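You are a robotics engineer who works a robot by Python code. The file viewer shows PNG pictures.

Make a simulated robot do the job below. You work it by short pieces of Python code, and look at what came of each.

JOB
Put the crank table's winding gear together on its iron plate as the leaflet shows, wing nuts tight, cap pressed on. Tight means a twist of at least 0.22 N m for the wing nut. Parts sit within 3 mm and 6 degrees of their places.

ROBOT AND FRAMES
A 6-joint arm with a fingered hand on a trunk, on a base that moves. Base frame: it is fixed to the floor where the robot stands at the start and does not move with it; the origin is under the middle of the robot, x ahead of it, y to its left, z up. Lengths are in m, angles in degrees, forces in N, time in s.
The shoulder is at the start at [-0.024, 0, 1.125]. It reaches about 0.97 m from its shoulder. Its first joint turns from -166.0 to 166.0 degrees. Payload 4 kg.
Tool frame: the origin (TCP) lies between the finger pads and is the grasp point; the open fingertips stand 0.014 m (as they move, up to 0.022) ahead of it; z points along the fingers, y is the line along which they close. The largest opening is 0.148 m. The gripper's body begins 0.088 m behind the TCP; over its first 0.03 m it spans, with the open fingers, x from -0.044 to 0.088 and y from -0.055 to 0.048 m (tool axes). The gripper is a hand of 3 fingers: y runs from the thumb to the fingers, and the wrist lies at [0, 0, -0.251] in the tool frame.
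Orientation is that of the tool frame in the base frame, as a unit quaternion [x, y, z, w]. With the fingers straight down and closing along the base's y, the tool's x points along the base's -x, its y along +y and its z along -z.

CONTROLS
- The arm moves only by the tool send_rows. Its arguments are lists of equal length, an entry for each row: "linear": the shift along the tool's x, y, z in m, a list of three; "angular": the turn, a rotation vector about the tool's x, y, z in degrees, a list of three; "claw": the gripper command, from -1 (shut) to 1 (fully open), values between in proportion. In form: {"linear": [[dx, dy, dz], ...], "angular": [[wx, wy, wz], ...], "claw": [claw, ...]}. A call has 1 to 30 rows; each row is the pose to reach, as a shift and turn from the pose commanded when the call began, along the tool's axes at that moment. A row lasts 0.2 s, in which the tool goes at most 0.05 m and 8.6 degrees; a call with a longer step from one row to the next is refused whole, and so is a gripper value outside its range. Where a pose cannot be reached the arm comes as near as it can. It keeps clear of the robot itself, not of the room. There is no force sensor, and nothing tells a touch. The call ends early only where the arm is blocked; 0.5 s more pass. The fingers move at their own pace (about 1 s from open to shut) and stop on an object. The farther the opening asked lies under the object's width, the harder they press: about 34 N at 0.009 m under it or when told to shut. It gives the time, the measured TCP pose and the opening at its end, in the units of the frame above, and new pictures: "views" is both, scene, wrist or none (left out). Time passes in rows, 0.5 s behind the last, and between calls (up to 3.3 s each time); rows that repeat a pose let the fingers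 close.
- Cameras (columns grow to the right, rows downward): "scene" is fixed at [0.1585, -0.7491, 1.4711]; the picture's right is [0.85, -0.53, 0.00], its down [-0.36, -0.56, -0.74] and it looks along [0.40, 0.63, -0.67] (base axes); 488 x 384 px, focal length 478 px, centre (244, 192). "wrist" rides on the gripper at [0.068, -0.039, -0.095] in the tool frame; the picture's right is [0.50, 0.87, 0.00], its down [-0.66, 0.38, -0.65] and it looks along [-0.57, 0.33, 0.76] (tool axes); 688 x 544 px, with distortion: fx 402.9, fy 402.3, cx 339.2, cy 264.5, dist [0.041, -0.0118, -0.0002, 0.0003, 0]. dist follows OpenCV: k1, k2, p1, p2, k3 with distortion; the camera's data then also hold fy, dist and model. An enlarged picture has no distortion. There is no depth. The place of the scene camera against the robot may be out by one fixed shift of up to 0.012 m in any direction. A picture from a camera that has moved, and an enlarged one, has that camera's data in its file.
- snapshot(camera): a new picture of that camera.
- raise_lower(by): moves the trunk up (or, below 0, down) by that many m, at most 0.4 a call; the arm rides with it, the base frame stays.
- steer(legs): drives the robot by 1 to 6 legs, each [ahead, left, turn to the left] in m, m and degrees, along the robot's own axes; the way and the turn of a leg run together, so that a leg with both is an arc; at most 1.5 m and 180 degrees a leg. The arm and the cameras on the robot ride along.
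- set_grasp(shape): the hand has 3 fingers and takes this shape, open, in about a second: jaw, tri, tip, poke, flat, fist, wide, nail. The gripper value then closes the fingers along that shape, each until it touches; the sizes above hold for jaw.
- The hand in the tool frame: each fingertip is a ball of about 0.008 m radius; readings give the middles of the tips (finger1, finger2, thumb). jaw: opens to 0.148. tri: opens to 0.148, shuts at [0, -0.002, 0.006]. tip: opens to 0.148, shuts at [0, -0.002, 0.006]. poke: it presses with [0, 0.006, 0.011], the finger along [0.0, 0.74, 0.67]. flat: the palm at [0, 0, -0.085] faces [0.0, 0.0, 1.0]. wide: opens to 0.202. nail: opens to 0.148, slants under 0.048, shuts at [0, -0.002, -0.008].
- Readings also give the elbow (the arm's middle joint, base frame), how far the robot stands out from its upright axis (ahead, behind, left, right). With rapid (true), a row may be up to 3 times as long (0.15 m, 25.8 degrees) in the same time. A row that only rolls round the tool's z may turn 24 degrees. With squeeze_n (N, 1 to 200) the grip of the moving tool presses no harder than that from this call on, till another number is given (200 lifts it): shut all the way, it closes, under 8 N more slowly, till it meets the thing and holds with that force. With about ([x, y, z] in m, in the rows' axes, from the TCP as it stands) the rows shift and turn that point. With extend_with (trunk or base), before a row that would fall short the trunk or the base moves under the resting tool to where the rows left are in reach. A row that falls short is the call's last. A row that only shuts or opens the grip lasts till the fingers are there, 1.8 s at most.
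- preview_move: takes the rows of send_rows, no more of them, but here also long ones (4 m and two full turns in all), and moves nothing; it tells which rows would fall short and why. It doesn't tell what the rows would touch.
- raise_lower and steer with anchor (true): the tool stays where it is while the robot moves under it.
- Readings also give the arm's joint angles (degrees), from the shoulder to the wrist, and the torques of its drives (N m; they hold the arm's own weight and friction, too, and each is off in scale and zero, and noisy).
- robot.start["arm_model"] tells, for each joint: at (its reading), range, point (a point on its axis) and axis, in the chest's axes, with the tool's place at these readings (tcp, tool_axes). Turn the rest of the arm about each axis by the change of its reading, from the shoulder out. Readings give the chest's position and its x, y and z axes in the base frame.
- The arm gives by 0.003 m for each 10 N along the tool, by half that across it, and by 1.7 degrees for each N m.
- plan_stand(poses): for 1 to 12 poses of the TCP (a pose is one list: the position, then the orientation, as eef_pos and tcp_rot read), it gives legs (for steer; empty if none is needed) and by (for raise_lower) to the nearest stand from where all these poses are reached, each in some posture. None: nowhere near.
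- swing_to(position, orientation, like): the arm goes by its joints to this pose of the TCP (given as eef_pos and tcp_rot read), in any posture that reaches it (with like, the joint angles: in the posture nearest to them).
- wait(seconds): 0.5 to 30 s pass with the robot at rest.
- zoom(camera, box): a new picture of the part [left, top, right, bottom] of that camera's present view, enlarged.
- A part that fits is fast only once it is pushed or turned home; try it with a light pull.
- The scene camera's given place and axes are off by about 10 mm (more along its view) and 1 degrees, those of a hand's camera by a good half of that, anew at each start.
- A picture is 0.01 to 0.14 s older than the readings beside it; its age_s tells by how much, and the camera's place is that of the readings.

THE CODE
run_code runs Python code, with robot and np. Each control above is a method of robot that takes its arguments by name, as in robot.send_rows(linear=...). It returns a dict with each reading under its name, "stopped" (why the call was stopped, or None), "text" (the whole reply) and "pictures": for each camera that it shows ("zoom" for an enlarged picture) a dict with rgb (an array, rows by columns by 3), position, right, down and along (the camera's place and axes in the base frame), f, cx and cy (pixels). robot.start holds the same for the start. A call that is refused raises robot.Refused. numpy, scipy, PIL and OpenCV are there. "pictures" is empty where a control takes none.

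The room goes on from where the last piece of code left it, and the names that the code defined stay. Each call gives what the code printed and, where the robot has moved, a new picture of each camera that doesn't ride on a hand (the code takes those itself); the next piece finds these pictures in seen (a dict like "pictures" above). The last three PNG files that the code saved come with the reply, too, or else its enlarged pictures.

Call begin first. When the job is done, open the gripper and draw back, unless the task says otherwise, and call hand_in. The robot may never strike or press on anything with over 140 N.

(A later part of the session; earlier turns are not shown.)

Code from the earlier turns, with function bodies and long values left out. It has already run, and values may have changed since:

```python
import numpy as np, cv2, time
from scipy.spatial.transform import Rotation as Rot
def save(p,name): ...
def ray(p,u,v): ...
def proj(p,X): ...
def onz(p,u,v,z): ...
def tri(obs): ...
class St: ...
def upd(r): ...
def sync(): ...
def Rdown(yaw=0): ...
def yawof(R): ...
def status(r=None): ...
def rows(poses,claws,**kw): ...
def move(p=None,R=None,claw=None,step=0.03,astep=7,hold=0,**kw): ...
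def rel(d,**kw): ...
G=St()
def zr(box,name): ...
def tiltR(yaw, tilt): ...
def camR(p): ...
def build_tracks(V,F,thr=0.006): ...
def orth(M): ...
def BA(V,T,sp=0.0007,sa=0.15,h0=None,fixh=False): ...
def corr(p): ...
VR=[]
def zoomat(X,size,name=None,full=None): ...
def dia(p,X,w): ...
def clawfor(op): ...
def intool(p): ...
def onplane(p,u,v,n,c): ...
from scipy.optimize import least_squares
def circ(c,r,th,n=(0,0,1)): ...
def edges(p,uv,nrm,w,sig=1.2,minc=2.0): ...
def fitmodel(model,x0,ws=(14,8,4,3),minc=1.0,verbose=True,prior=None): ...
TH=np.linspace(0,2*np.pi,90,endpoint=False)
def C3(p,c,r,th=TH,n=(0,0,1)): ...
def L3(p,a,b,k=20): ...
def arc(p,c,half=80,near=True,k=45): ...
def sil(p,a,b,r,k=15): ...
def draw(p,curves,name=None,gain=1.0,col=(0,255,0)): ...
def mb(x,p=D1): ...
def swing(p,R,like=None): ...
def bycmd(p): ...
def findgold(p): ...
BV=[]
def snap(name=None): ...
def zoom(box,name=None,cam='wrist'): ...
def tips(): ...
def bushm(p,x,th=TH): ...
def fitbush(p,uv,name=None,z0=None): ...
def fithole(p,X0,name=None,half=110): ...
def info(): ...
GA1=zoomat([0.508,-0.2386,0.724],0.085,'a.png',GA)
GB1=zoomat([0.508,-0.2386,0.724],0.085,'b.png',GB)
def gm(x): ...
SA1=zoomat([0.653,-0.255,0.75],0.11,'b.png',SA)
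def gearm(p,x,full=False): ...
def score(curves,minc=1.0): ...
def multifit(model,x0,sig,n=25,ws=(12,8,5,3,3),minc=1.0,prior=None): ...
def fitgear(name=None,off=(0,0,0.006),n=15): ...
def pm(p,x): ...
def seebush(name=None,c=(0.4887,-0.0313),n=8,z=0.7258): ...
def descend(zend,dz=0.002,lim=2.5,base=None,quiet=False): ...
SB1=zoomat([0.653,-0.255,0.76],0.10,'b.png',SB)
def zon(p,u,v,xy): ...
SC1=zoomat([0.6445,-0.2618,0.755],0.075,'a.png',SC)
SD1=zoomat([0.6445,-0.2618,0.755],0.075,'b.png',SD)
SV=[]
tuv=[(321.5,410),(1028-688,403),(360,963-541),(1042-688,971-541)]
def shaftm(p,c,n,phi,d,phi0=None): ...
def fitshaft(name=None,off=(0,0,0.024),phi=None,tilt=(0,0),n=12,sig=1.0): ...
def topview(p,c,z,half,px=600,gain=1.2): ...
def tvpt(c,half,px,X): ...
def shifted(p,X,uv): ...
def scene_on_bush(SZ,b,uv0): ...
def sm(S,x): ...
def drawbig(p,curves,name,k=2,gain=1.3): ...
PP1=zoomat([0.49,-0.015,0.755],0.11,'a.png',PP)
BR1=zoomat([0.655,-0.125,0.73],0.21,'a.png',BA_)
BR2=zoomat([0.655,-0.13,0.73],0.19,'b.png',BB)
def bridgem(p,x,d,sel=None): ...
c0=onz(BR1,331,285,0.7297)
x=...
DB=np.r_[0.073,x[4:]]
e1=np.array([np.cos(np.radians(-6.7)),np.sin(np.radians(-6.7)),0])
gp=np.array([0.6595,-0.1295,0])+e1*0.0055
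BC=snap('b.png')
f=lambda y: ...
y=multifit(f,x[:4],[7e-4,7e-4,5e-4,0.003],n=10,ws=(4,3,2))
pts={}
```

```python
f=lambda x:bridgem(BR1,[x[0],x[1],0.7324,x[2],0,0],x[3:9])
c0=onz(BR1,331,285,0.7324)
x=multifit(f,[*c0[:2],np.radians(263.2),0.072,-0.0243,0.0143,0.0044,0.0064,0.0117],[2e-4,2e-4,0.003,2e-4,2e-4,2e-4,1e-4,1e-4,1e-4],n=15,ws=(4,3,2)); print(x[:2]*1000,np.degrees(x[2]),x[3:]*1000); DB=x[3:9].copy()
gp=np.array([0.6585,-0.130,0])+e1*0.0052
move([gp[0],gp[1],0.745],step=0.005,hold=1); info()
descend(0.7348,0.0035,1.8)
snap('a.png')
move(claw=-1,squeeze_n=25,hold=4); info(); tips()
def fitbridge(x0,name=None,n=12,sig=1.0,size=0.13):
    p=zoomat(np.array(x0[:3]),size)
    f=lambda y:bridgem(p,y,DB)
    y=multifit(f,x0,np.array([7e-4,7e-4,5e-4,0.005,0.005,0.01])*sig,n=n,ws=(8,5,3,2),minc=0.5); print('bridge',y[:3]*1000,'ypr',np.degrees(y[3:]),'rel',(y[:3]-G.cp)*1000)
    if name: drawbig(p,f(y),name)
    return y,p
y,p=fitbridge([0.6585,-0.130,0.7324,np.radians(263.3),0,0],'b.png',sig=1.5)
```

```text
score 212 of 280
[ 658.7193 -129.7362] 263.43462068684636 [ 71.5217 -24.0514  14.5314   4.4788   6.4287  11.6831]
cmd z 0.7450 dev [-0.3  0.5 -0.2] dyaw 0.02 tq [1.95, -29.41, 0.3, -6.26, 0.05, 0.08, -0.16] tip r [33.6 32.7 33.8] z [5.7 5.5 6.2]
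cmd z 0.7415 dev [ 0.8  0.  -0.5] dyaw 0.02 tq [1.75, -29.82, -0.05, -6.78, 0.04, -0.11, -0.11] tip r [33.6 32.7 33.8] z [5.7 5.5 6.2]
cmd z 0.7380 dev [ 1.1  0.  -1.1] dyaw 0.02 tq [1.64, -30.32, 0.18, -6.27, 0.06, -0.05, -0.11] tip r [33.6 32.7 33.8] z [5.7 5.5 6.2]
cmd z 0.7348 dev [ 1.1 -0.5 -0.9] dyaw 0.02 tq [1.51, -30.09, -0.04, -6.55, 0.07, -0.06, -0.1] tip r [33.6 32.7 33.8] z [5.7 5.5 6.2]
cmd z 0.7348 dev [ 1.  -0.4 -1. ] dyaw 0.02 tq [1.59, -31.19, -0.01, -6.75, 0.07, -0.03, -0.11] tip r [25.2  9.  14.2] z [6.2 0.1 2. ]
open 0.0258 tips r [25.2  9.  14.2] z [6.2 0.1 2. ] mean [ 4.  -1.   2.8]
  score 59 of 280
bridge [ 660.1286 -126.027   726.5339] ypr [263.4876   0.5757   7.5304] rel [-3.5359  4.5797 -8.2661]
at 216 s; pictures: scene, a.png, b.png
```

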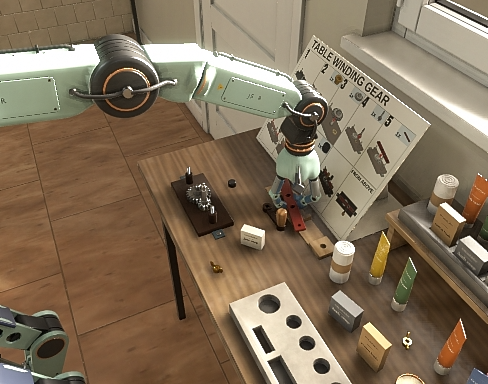

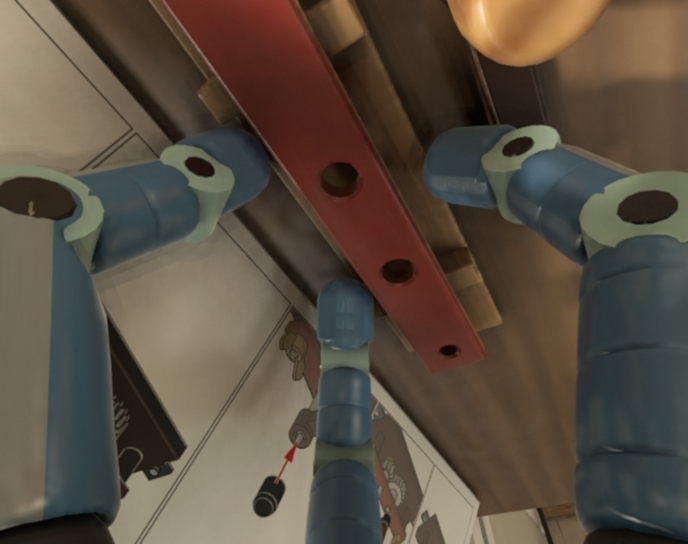

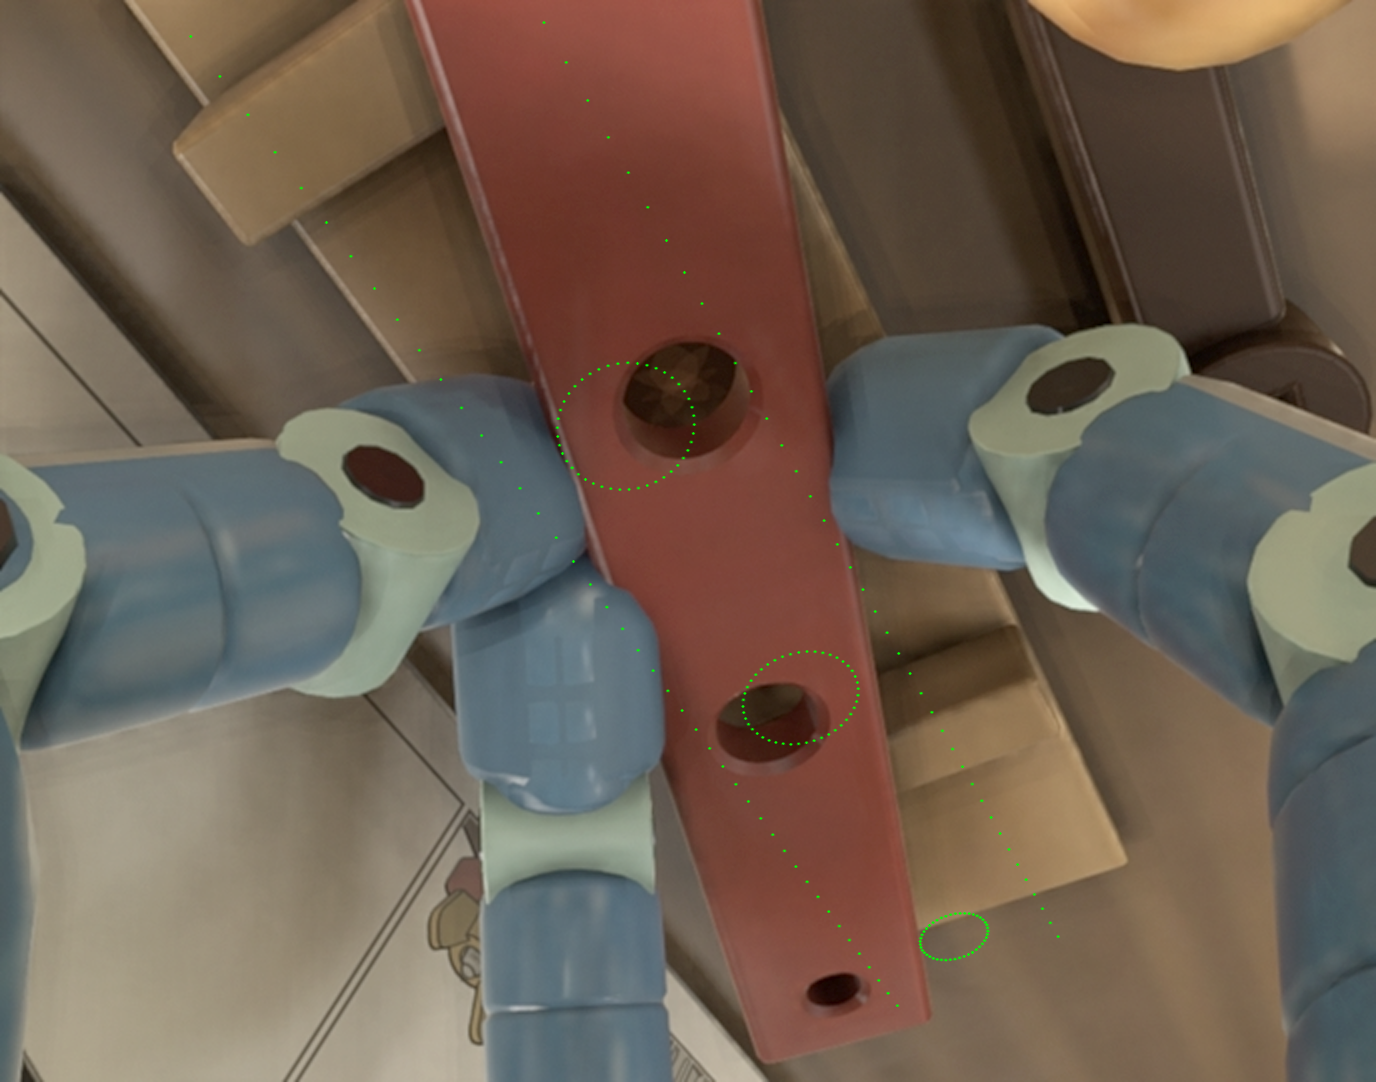

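```python
print(G.last['fingertips'])
def pnp_bridge(p,pts,x0):
    def f(y):
        R=Rot.from_euler('ZYX',y[3:]).as_matrix()
        return np.r_[np.concatenate([proj(p,y[:3]+R@np.array(q))-np.array(uv) for q,uv in pts]),(y[4:]-x0[4:])*5]
    s=least_squares(f,x0); print('pnp res',np.abs(s.fun).max().round(2)); return s.x
y0=pnp_bridge(p,[((DB[2],0,0),(344,203)),((DB[1],0,0),(387,364)),((-DB[0],0,0),(418,496)),((-0.0835,-0.012,0),(381,531)),((-0.0835,0.012,0),(465,509))],np.array([0.65,-0.13,0.733,np.radians(245),0,0]))
print(y0[:3],np.degrees(y0[3:]))
y0=pnp_bridge(p,[((DB[2],0,0),(344,203)),((DB[1],0,0),(387,364)),((-DB[0],0,0),(418,496)),((-0.0835,0.012,0),(381,531)),((-0.0835,-0.012,0),(465,509))],np.array([0.65,-0.13,0.733,np.radians(245),0,0]))
print(y0[:3],np.degrees(y0[3:]))
y,p=fitbridge(y0,'b.png',sig=1.0)
z_=zoom([255,170,335,245],cam='scene'); save(cv2.resize(z_['rgb'],None,fx=2,fy=2,interpolation=cv2.INTER_CUBIC),'a.png')
```

```text
[[0.0196, 0.0159, 0.0062], [-0.0077, -0.0046, 0.0001], [0.0001, -0.0142, 0.002]]
pnp res 14.84
[ 0.6553 -0.1292  0.7349] [ 247.8143   -0.3559 -170.0881]
pnp res 2.33
[ 0.6553 -0.1292  0.7349] [247.8209  -0.3802   8.4461]
  score 134 of 280
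bridge [ 655.7299 -128.6521  734.0843] ypr [247.8801   0.5575   8.9174] rel [-7.9346  1.9546 -0.7157]
at 216 s; pictures: b.png, a.png
```

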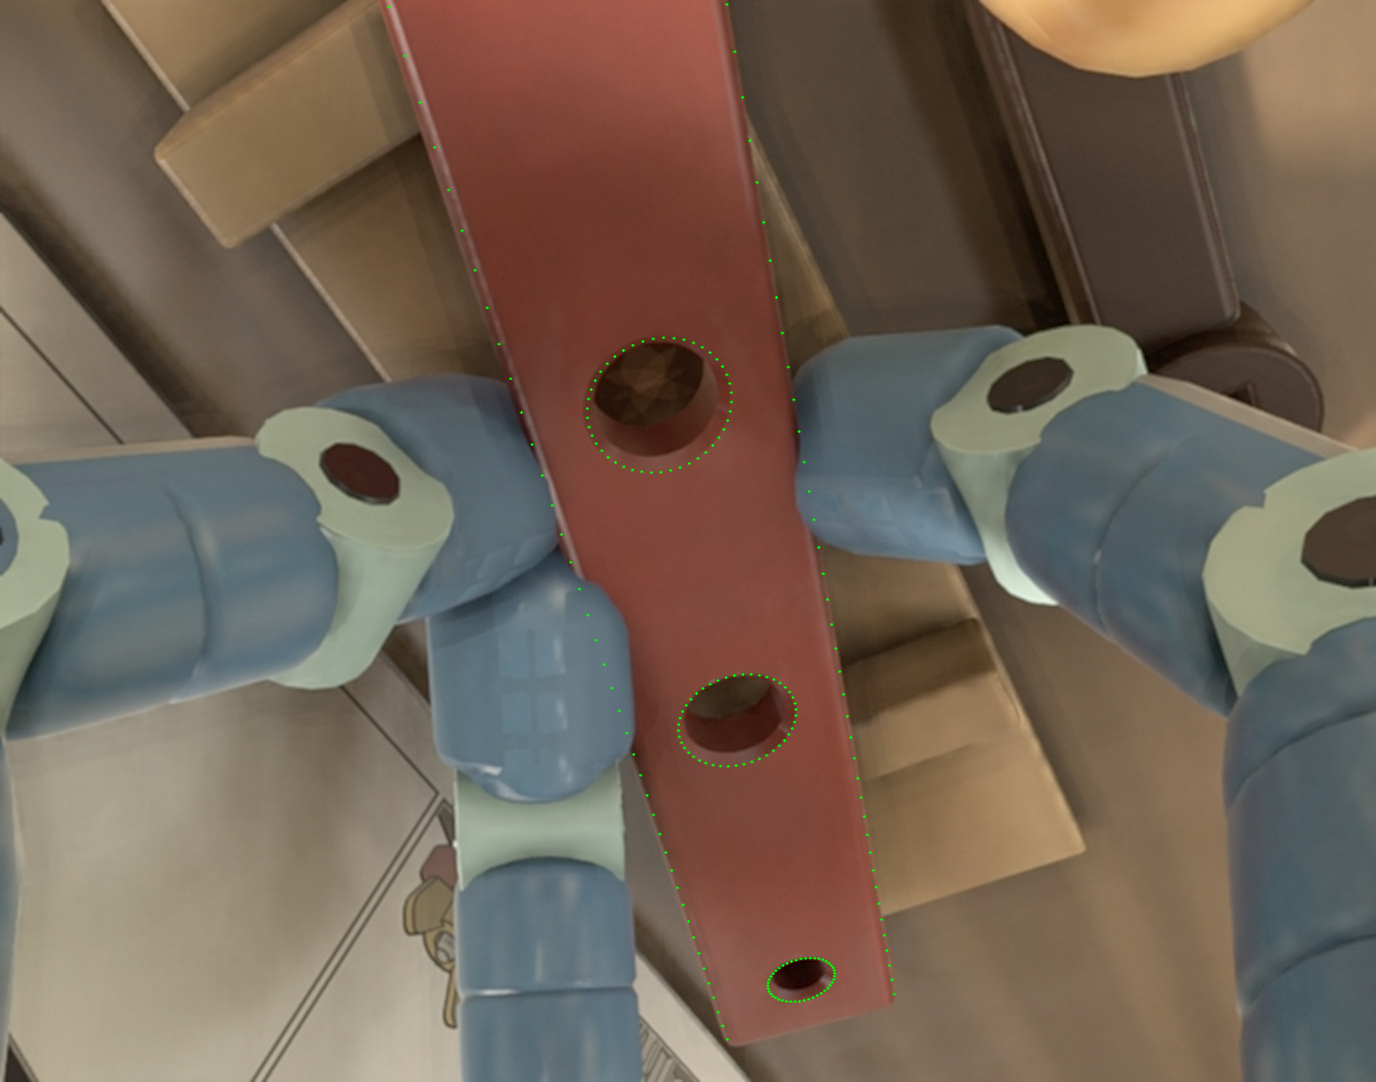

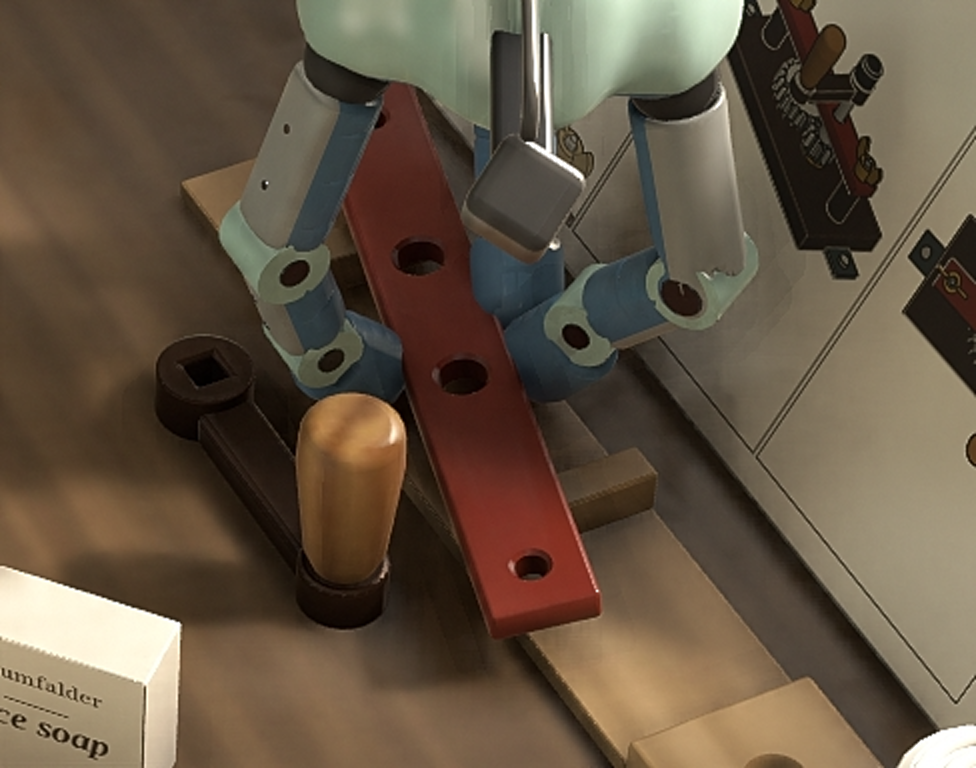

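```python
def about(P,Rw,shift=(0,0,0),n=None,**kw):
    P=np.array(P,float); p0=G.cp.copy(); R0=G.cR; rv=Rw.as_rotvec(); n=n or max(1,int(np.ceil(np.degrees(np.linalg.norm(rv))/3)))
    poses=[(P+Rot.from_rotvec(rv*(i+1)/n).apply(p0-P)+np.array(shift)*(i+1)/n,Rot.from_rotvec(rv*(i+1)/n)*R0) for i in range(n)]
    while poses:
        r=rows(poses[:20],[G.claw]*len(poses[:20]),**kw); poses=poses[20:]
        if r['stopped']: break
    return r
Rz=lambda a:Rot.from_euler('z',a,degrees=True)
rel([0,0,0.002],hold=1); info()
y0=y.copy(); y0[2]+=0.002; y,p=fitbridge(y0,None,n=6)
about(y[:3],Rz(263.3-np.degrees(y[3])),[0.6575-y[0],-0.130-y[1],0]); info()
y0=np.array([0.6575,-0.130,y[2],np.radians(263.3),y[4],y[5]]); y,p=fitbridge(y0,'a.png',n=10,sig=1.5)
```

```text
cmd z 0.7368 dev [-0.6  1.3 -0.8] dyaw 0.02 tq [1.57, -31.14, 0.11, -7.26, 0.06, 0.05, -0.14] tip r [27.3  6.9 13.5] z [7.5 0.6 0.7]
  score 54 of 280
bridge [ 653.8809 -129.1736  739.0642] ypr [248.2932  -2.8462  20.9175] rel [-9.7835  1.4331  2.2642]
cmd z 0.7368 dev [-0.2 -0.5 -1.1] dyaw -0.02 tq [1.76, -31.34, -0.16, -7.3, 0.05, 0.09, -0.1] tip r [26.2  6.3 14.3] z [ 6.9 -1.4  0.8]
  score 66 of 280
bridge [ 660.3886 -131.355   734.9704] ypr [264.0808   1.7318  16.0153] rel [-6.9323 -2.504  -1.8296]
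at 218 s; pictures: scene, a.png
```

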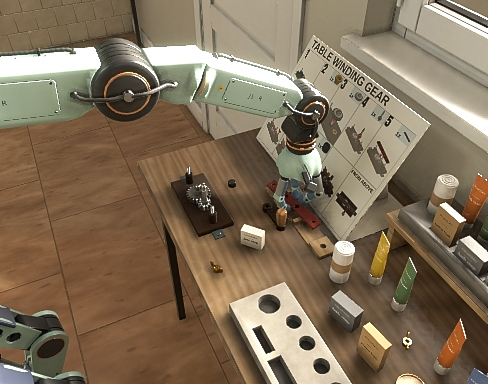

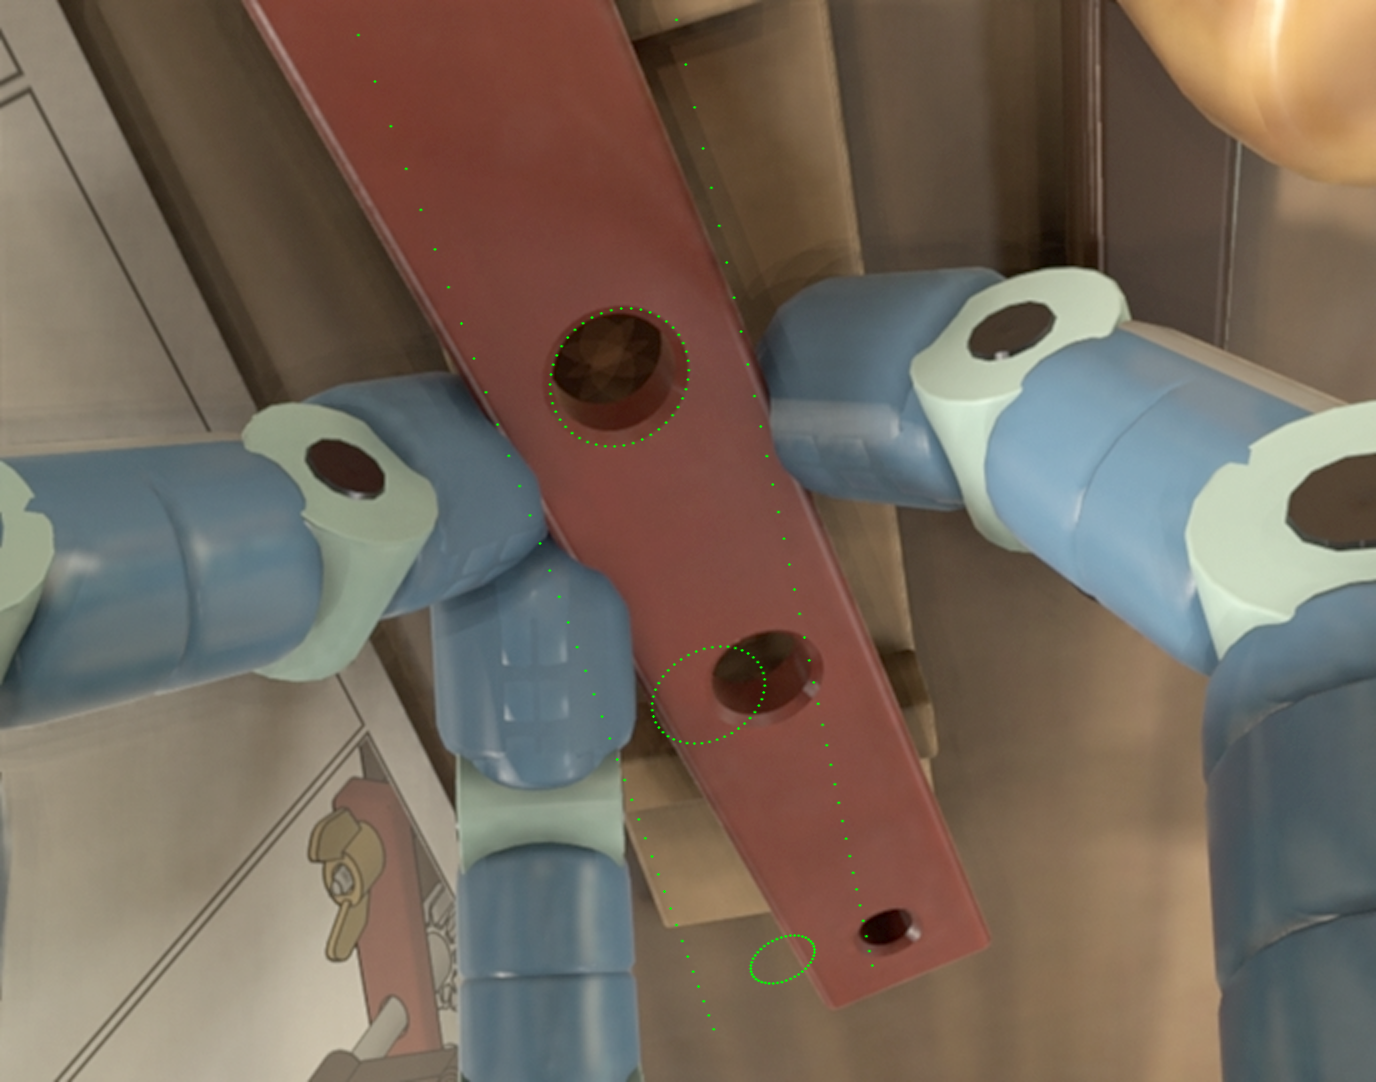

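```python
y0=pnp_bridge(p,[((DB[2],0,0),(308,185)),((DB[1],0,0),(384,339)),((-DB[0],0,0),(444,466)),((-0.0835,0.012,0),(417,504)),((-0.0835,-0.012,0),(495,471))],np.array([0.657,-0.13,0.736,np.radians(275),0,0.2]))
print(y0[:3],np.degrees(y0[3:]))
y,p=fitbridge(y0,'b.png',sig=1.0)
z_=zoom([255,170,335,245],cam='scene'); save(cv2.resize(z_['rgb'],None,fx=2,fy=2,interpolation=cv2.INTER_CUBIC),'a.png'); print(G.last['fingertips'],G.last['opening'])
```

```text
pnp res 2.97
[ 0.6573 -0.1341  0.7386] [273.1957  -0.7703  11.225 ]
  score 116 of 280
bridge [ 657.8977 -131.4247  735.3046] ypr [273.2362   0.888   11.1181] rel [-9.4233 -2.5738 -1.4954]
[[0.0237, 0.0112, 0.0069], [-0.0057, -0.0026, -0.0014], [-0.0004, -0.0143, 0.0008]] 0.0271
at 218 s; pictures: b.png, a.png
```

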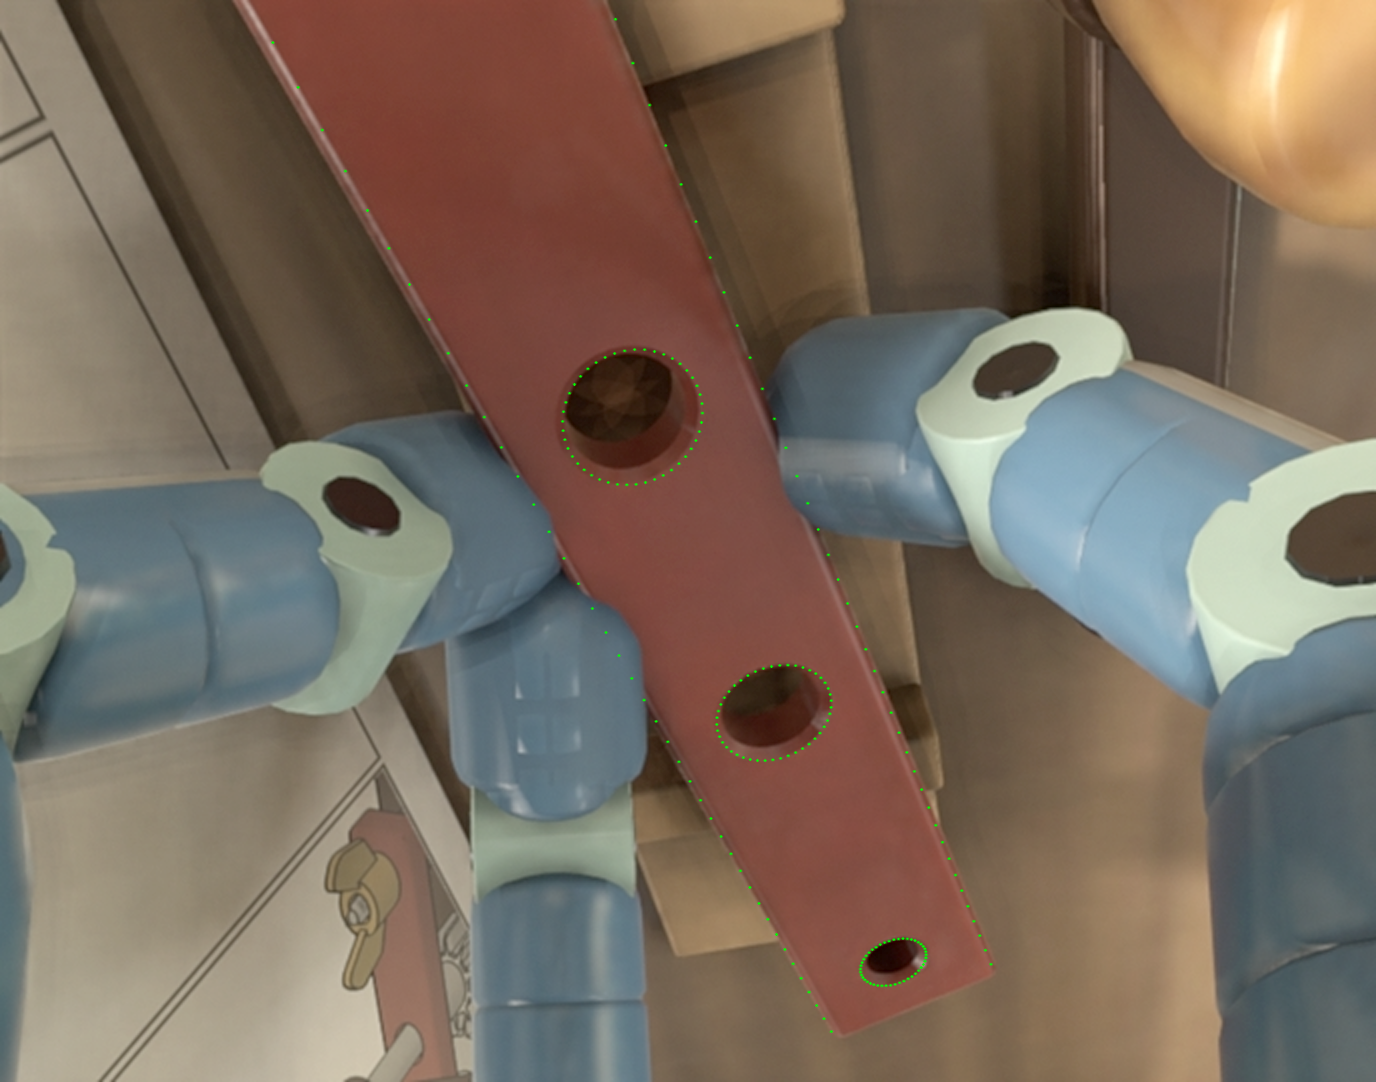

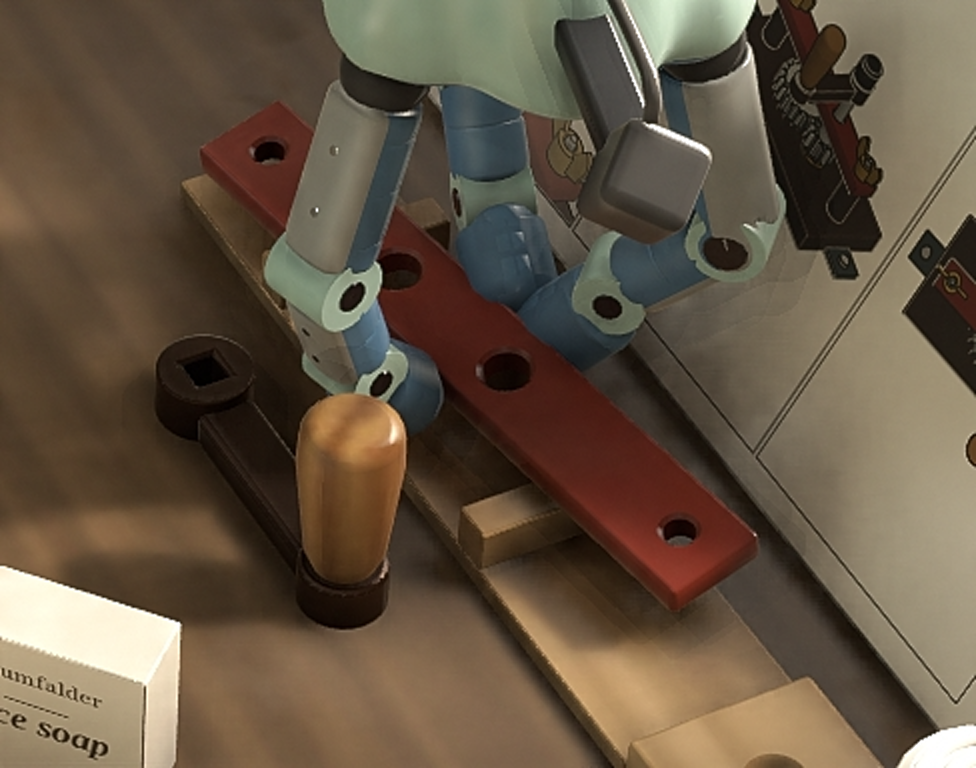

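```python
about(y[:3],Rz(-9.8),[0.0,0.001,0]); info()
rel([0,0,-0.0025],hold=1); info()
move(claw=clawfor(0.056),hold=4); info(); tips()
rel([0,0,0.03],step=0.006,hold=1)
move([0.655,-0.125,0.80],Rdown(0),claw=clawfor(0.10),hold=3)
BD=snap('b.png')
y,p=fitbridge([0.658,-0.130,0.7324,np.radians(263.3),0,0],'a.png',n=25,sig=2,size=0.17)
```

```text
cmd z 0.7368 dev [ 0.2  0.8 -0.4] dyaw -0.02 tq [1.57, -31.05, -0.07, -7.41, 0.02, 0.11, -0.12] tip r [28.2  6.3 12.6] z [ 7.4 -1.4  1.2]
cmd z 0.7343 dev [ 1.6 -0.7  1.2] dyaw -0.02 tq [1.68, -29.89, -0.03, -6.87, 0.05, 0.07, -0.12] tip r [28.2  6.3 12.6] z [ 7.4 -1.4  1.2]
cmd z 0.7343 dev [ 0.7  0.2 -0.4] dyaw -0.02 tq [1.46, -29.92, -0.08, -6.15, 0.12, 0.0, -0.15] tip r [37.6 35.5 36. ] z [5.9 4.4 6.6]
open 0.0563 tips r [37.6 35.5 36. ] z [5.9 4.4 6.6] mean [ 0.6 -0.1  5.6]
  score 122 of 280
bridge [ 658.0913 -131.6084  732.37  ] ypr [265.3911  -2.343   -2.0976] rel [  3.0913  -6.6084 -67.63  ]
at 226 s; pictures: scene, b.png, a.png
```

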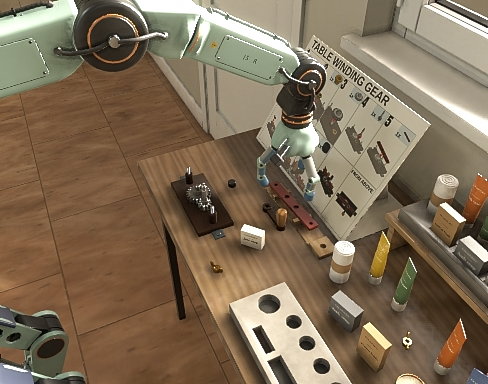

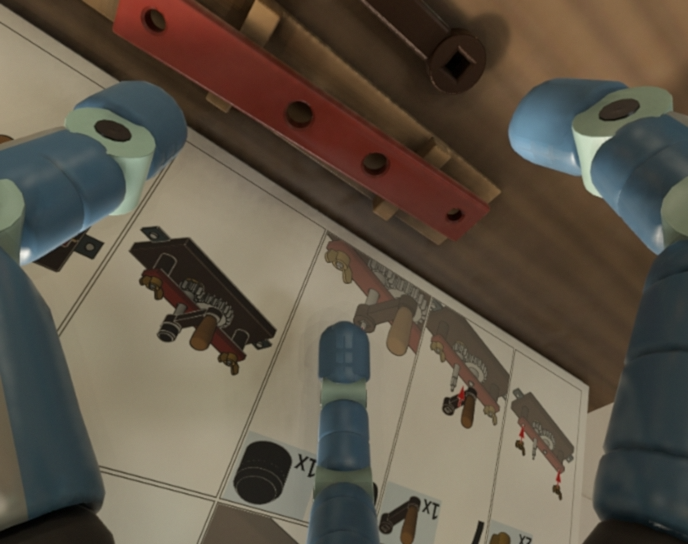

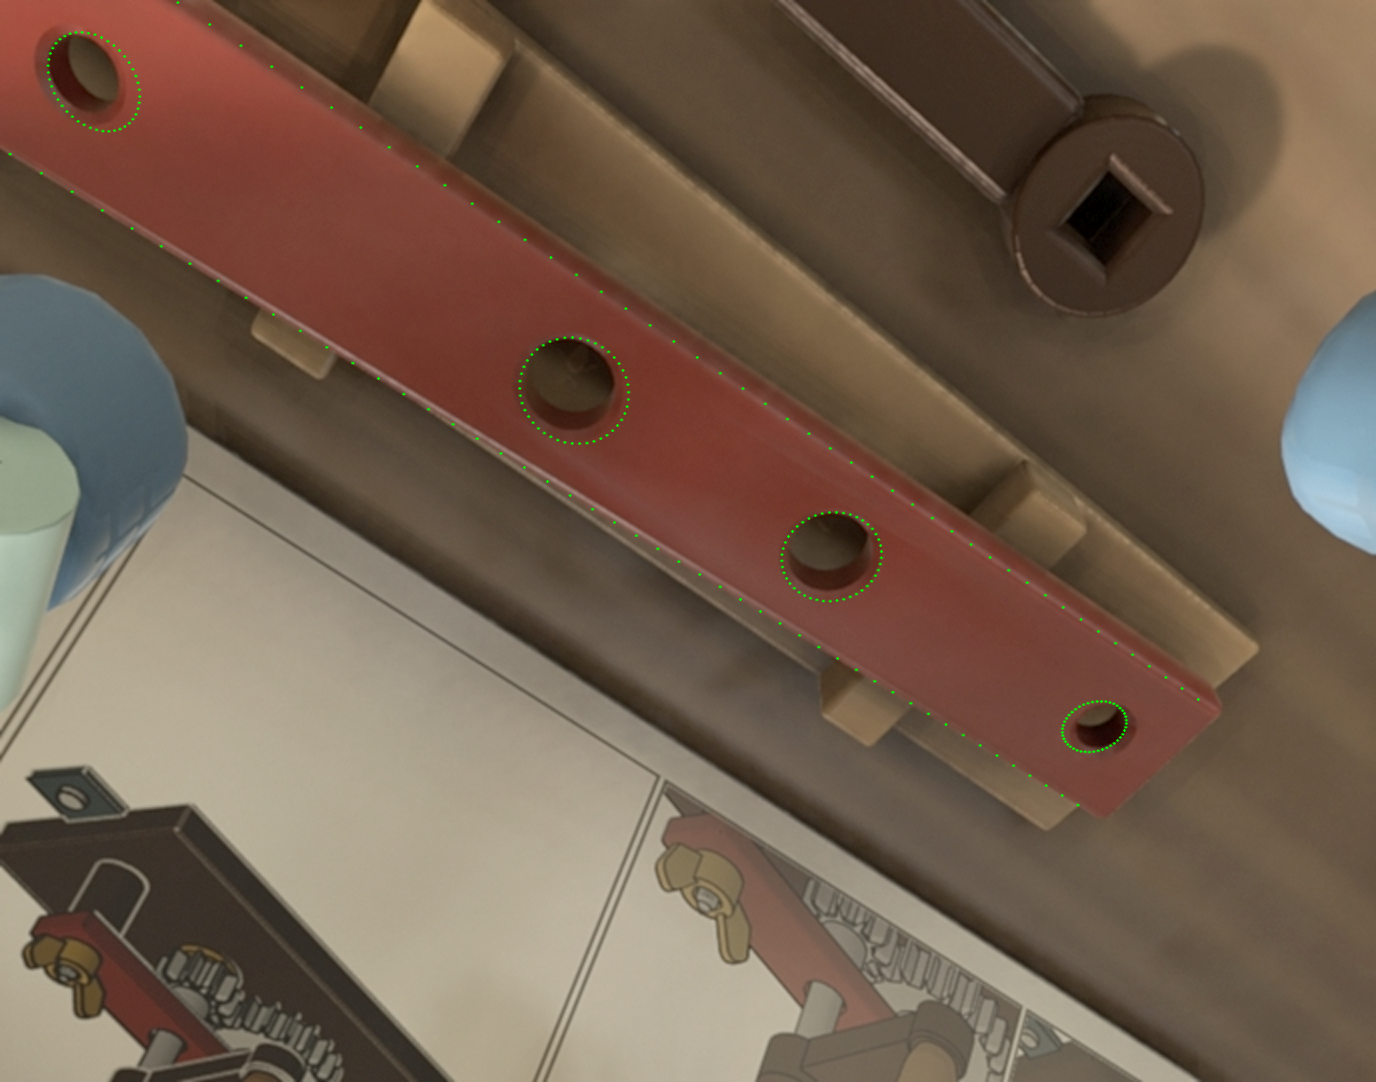

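```python
print('table edge',onz(VR[4],185,2,0.71),onz(VR[4],610,70,0.71),onz(VR[5],577,128,0.71))
move([0.64,-0.125,0.86],step=0.015); move([0.48,0.02,0.92],Rdown(-36.8),claw=1); status(); print(G.last['stands out'])
r=upd(robot.steer(legs=[[0,-0.15,0]])); print(r['text'])
sync(); swing([0.48,-0.10,0.91],Rdown(-36.8),like=G.last['joint angles']); status()
move([0.49,-0.025,0.84],Rdown(-36.8),hold=3); status()
PQ=snap('b.png'); PQ1=zoomat([0.49,-0.015,0.755],0.11,None,PQ)
for p in (PP1,PQ1):
    f=lambda x:gearm(p,[*x,0,0]); x=multifit(f,[0.4935,0.007,0.748],[0.003,0.003,0.001],n=25); print(x*1000)
draw(p,f(x),'a.png');
```

```text
table edge [ 0.3553 -0.3365  0.71  ] [ 0.4    -0.0238  0.71  ] [0.43   0.2228 0.71  ]
t 229.7 p [0.4799 0.0205 0.9202] yaw -37.0 z-axis [ 0.003  0.001 -1.   ] open 0.1474 stop None q [-2.3, 28.2, 0.0, 103.5, -0.4, 40.7, -50.4]
[0.572, 0.277, 0.357, 0.26]
time_s: 231.5
eef_pos: [0.4804, -0.1334, 0.9198]
tcp_rot: [0.316, 0.949, 0.001, 0.0]
opening: 0.1474
shape: jaw
fingertips: [[0.071, 0.0416, 0.0066], [-0.0711, 0.041, 0.0061], [0.0005, -0.0815, 0.0058]]
joint angles: [-2.2, 28.3, 0.0, 103.3, -0.2, 40.9, -50.8]
joint torques: [0.41, -21.23, 0.06, -4.92, 0.18, 0.03, -0.17]
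elbow: [0.2236, -0.1422, 1.4084]
trunk travel left (down, up): [-0.276, 0.041]
robot x, y, heading: [-0.0031, -0.1509, -0.1]
stands out: [0.572, 0.277, 0.354, 0.26]
chest position: [-0.0534, -0.1544, 1.1292]
chest axes: [[0.9913, 0.0002, -0.1315], [0.0, 1.0, 0.0018], [0.1315, -0.0018, 0.9913]]
t 232.3 p [ 0.4803 -0.1004  0.9097] yaw -36.8 z-axis [-0.001  0.003 -1.   ] open 0.1474 stop None q [-5.9, 29.7, 0.0, 102.8, -1.1, 40.1, -46.4]
t 233.8 p [ 0.491  -0.0253  0.8396] yaw -36.8 z-axis [-0.003  0.003 -1.   ] open 0.1474 stop None q [-13.7, 40.0, 0.0, 97.6, -2.9, 35.1, -37.1]
  score 186 of 270
[493.6993   6.5204 748.3944]
  score 186 of 270
[493.1397   7.3212 748.3366]
at 234 s; pictures: scene, b.png, a.png
```

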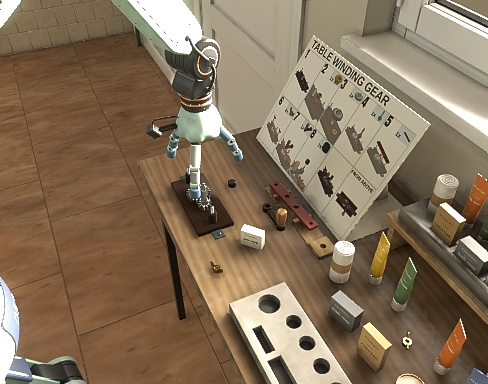

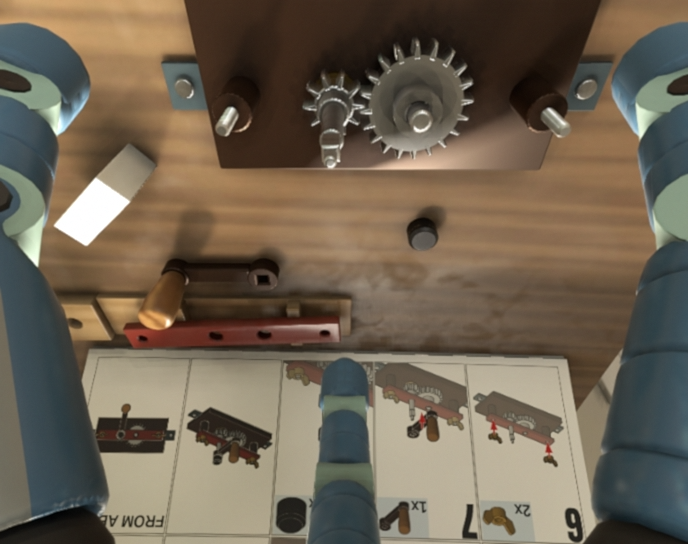

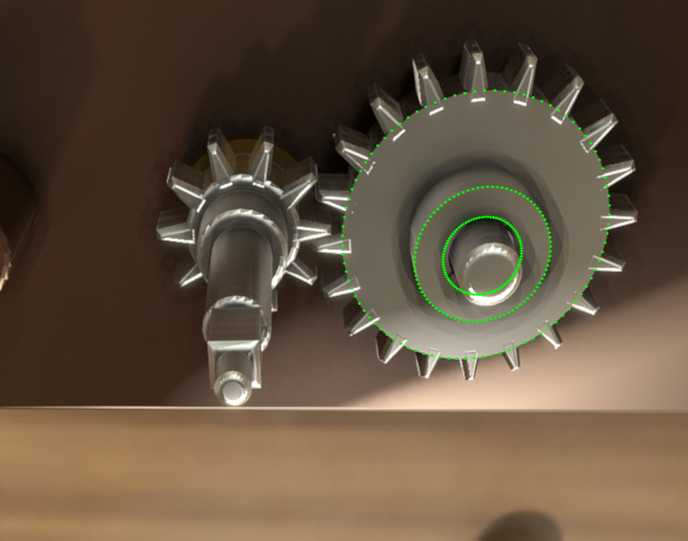

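```python
PL=dict(L=np.array([0.5005,0.0648,0.769]),R=np.array([0.4833,-0.0783,0.769]),S=np.array([0.4888,-0.0315,0.7955]),P=np.array([0.4933,0.007,0.7585]))
OV={}
for yw in (-156.8,-96.8,-36.8,23.2,83.2):
    move([0.492,-0.007,0.87],Rdown(yw),hold=3); full=snap(); OV[yw]={'full':full}
    for k in 'LRS':
        c=proj(full,PL[k])
        if 20<c[0]<668 and 20<c[1]<524: OV[yw][k]=zoomat(PL[k]-[0,0,0.008],0.05,None,full)
    print(yw,list(OV[yw]),G.last['joint angles'][-1])
def crop(p,X,w=110):
    c=proj(p,X); M=np.float32([[1,0,w-round(c[0])],[0,1,w-round(c[1])]]); im=cv2.warpAffine(p['rgb'],M,(2*w,2*w)); cv2.drawMarker(im,(w,w),(0,255,0),cv2.MARKER_CROSS,8,1); return im
save(np.vstack([np.hstack([crop(OV[y][k],PL[k]) if k in OV[y] else np.zeros((220,220,3),np.uint8) for y in OV]) for k in 'LRS']),'a.png'); save(full,'b.png')
```

```text
-156.8 ['full', 'R', 'S'] 85.1
-96.8 ['full', 'R', 'S'] 25.4
-36.8 ['full', 'L', 'R', 'S'] -35.1
23.2 ['full', 'L', 'S'] -95.0
83.2 ['full', 'L', 'S'] -155.2
at 248 s; pictures: scene, a.png, b.png
```

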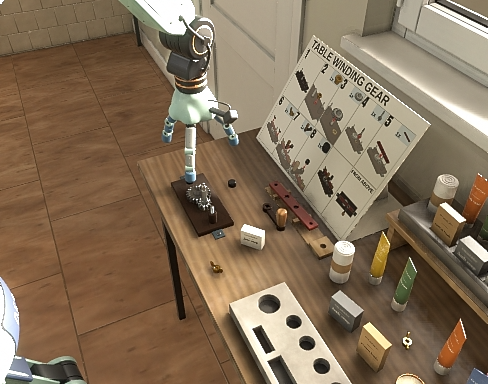

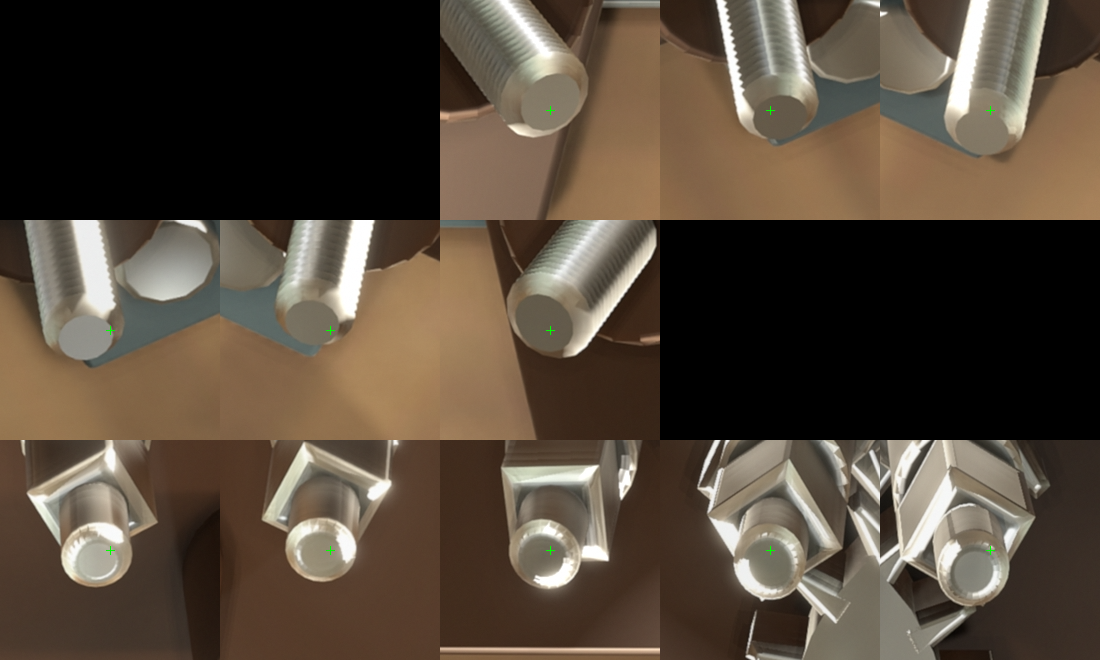

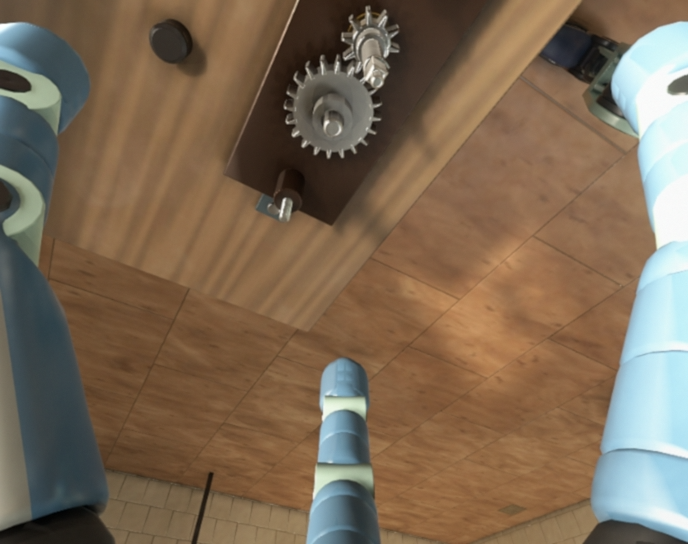

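```python
picks=dict(L={-36.8:(1,-8),23.2:(9,7),83.2:(-8,24)},R={-156.8:(-25,8),-96.8:(-18,-8),-36.8:(-6,-8)},S={-156.8:(-14,8),-96.8:(-9,1),-36.8:(-5,7),23.2:(0,18),83.2:(-17,22)})
OBS={k:[(OV[y][k],*(np.round(proj(OV[y][k],PL[k]))+d)) for y,d in picks[k].items()] for k in picks}
for k in OBS: print(k,*tri(OBS[k]))
OBS['bush']=[(z,*z['uv']) for z in BV]
OBS['tip']=[(p,*uv) for p,uv in zip(SV,tuv)]+[(SA1,288,401),(SB1,274,314),(SC1,307,392),(SD1,311,423)]
OBS['gear']=[(GA1,341,325),(GB1,344,280)]
OBS['bp']=[(BR1,284,285),(BR2,305,163),(BC,342,139)]; OBS['bs']=[(BR1,410,286),(BR2,377,280),(BC,393,226)]
def withh(p,h):
    q=dict(p); Rm=G.cRm@Rot.from_rotvec(h[3:]).as_matrix(); q['position']=p['cp']+p['cR'].apply(G.cP+h[:3]); q['right'],q['down'],q['along']=(p['cR'].as_matrix()@Rm).T; return q
def res(h):
    out=[]
    for k,ob in OBS.items():
        ob=[(withh(p,h),u,v) for p,u,v in ob]; X,_=tri(ob)
        for p,u,v in ob:
            o,d=ray(p,u,v); out+=list(np.cross(d,X-o)/0.0004)
    return np.r_[out,h[:3]/0.0008,h[3:]/np.radians(0.12)]
s=least_squares(res,np.zeros(6),x_scale=1e-3); print(s.x[:3]*1000,np.degrees(s.x[3:]),(res(np.zeros(6))**2).sum(),(s.fun**2).sum(),len(s.fun))
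for k in OBS: print(k,*tri([(withh(p,s.x),u,v) for p,u,v in OBS[k]]))
hfix=s.x
```

```text
L [0.5001 0.0651 0.7702] [0.0009 0.0002 0.001 ]
R [ 0.4819 -0.0775  0.7703] [0.0004 0.0002 0.0006]
S [ 0.4887 -0.0308  0.7975] [0.0006 0.0007 0.0008 0.0005 0.0011]
[ 0.1494  0.7229 -0.0217] [ 0.1448 -0.073   0.0643] 88.44808763690799 54.96591361172304 120
L [0.4999 0.0656 0.7693] [0.0004 0.0002 0.0006]
R [ 0.4822 -0.0776  0.7692] [0.0001 0.0002 0.0003]
S [ 0.4887 -0.0308  0.7969] [0.0001 0.0002 0.0004 0.0001 0.0005]
bush [0.5991 0.1651 0.7229] [0.0002 0.0001 0.0002 0.     0.     0.0001 0.0002 0.0003 0.0002 0.0005 0.0005]
tip [ 0.6409 -0.261   0.793 ] [0.0003 0.0003 0.0004 0.0004 0.001  0.0008 0.001  0.0004]
gear [ 0.5102 -0.2386  0.7319] [0.0004 0.0004]
bp [ 0.6562 -0.1442  0.7321] [0.0009 0.0007 0.0002]
bs [ 0.661  -0.1059  0.7319] [0.0008 0.0008 0.0001]
at 248 s; pictures: none, as the robot has not moved
```

```python
G.cP=G.cP+hfix[:3]; G.cRm=G.cRm@Rot.from_rotvec(hfix[3:]).as_matrix()
PL.update(L=np.array([0.4999,0.0656,0.7693]),R=np.array([0.4822,-0.0776,0.7692]),S=np.array([0.4887,-0.0308,0.7969]))
move([0.55,-0.08,0.87],Rdown(-36.8)); move([0.63,-0.13,0.83],Rdown(-36.8),hold=3)
BE=zoomat([0.658,-0.131,0.732],0.19)
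def bridgem(p,x,d):
    R=Rot.from_euler('ZYX',[x[3],x[4],x[5]]).as_matrix(); c=np.array(x[:3]); e,s,n=R.T
    out=[C3(p,c+e*u-n*0.001,r,TH[::2],n) for u,r in [(-d[0],d[3]),(d[1],d[4]),(d[2],d[4]),(d[0],d[3])]]
    out+=[C3(p,c+e*u,r+0.001,TH[::3],n) for u,r in [(-d[0],d[3]),(d[1],d[4]),(d[2],d[4]),(d[0],d[3])]]
    sg=np.sign(s@(p['position']-c))
    out+=[L3(p,c-e*0.08-sg*s*d[5],c+e*0.08-sg*s*d[5],50),L3(p,c-e*0.08+sg*s*0.012-n*0.0055,c+e*0.08+sg*s*0.012-n*0.0055,50)]
    return out
f=lambda x:bridgem(BE,[x[0],x[1],x[2],x[3],0,0],[0.07215,*x[4:9]])
x=multifit(f,[0.658,-0.1316,0.732,np.radians(265.4),-0.0243,0.0143,0.0035,0.0054,0.0117],[7e-4,7e-4,7e-4,0.004,2e-4,2e-4,1e-4,1e-4,1e-4],n=30,ws=(5,3,2),minc=0.6); print(x[:3]*1000,np.degrees(x[3]),x[4:]*1000)
drawbig(BE,f(x),'a.png'); xb=x.copy()
```

```text
score 258 of 400
[ 658.2924 -133.7771  732.7156] 266.3377409789485 [-24.5511  14.0017   3.538    5.4508  11.4758]
at 254 s; pictures: scene, a.png
```

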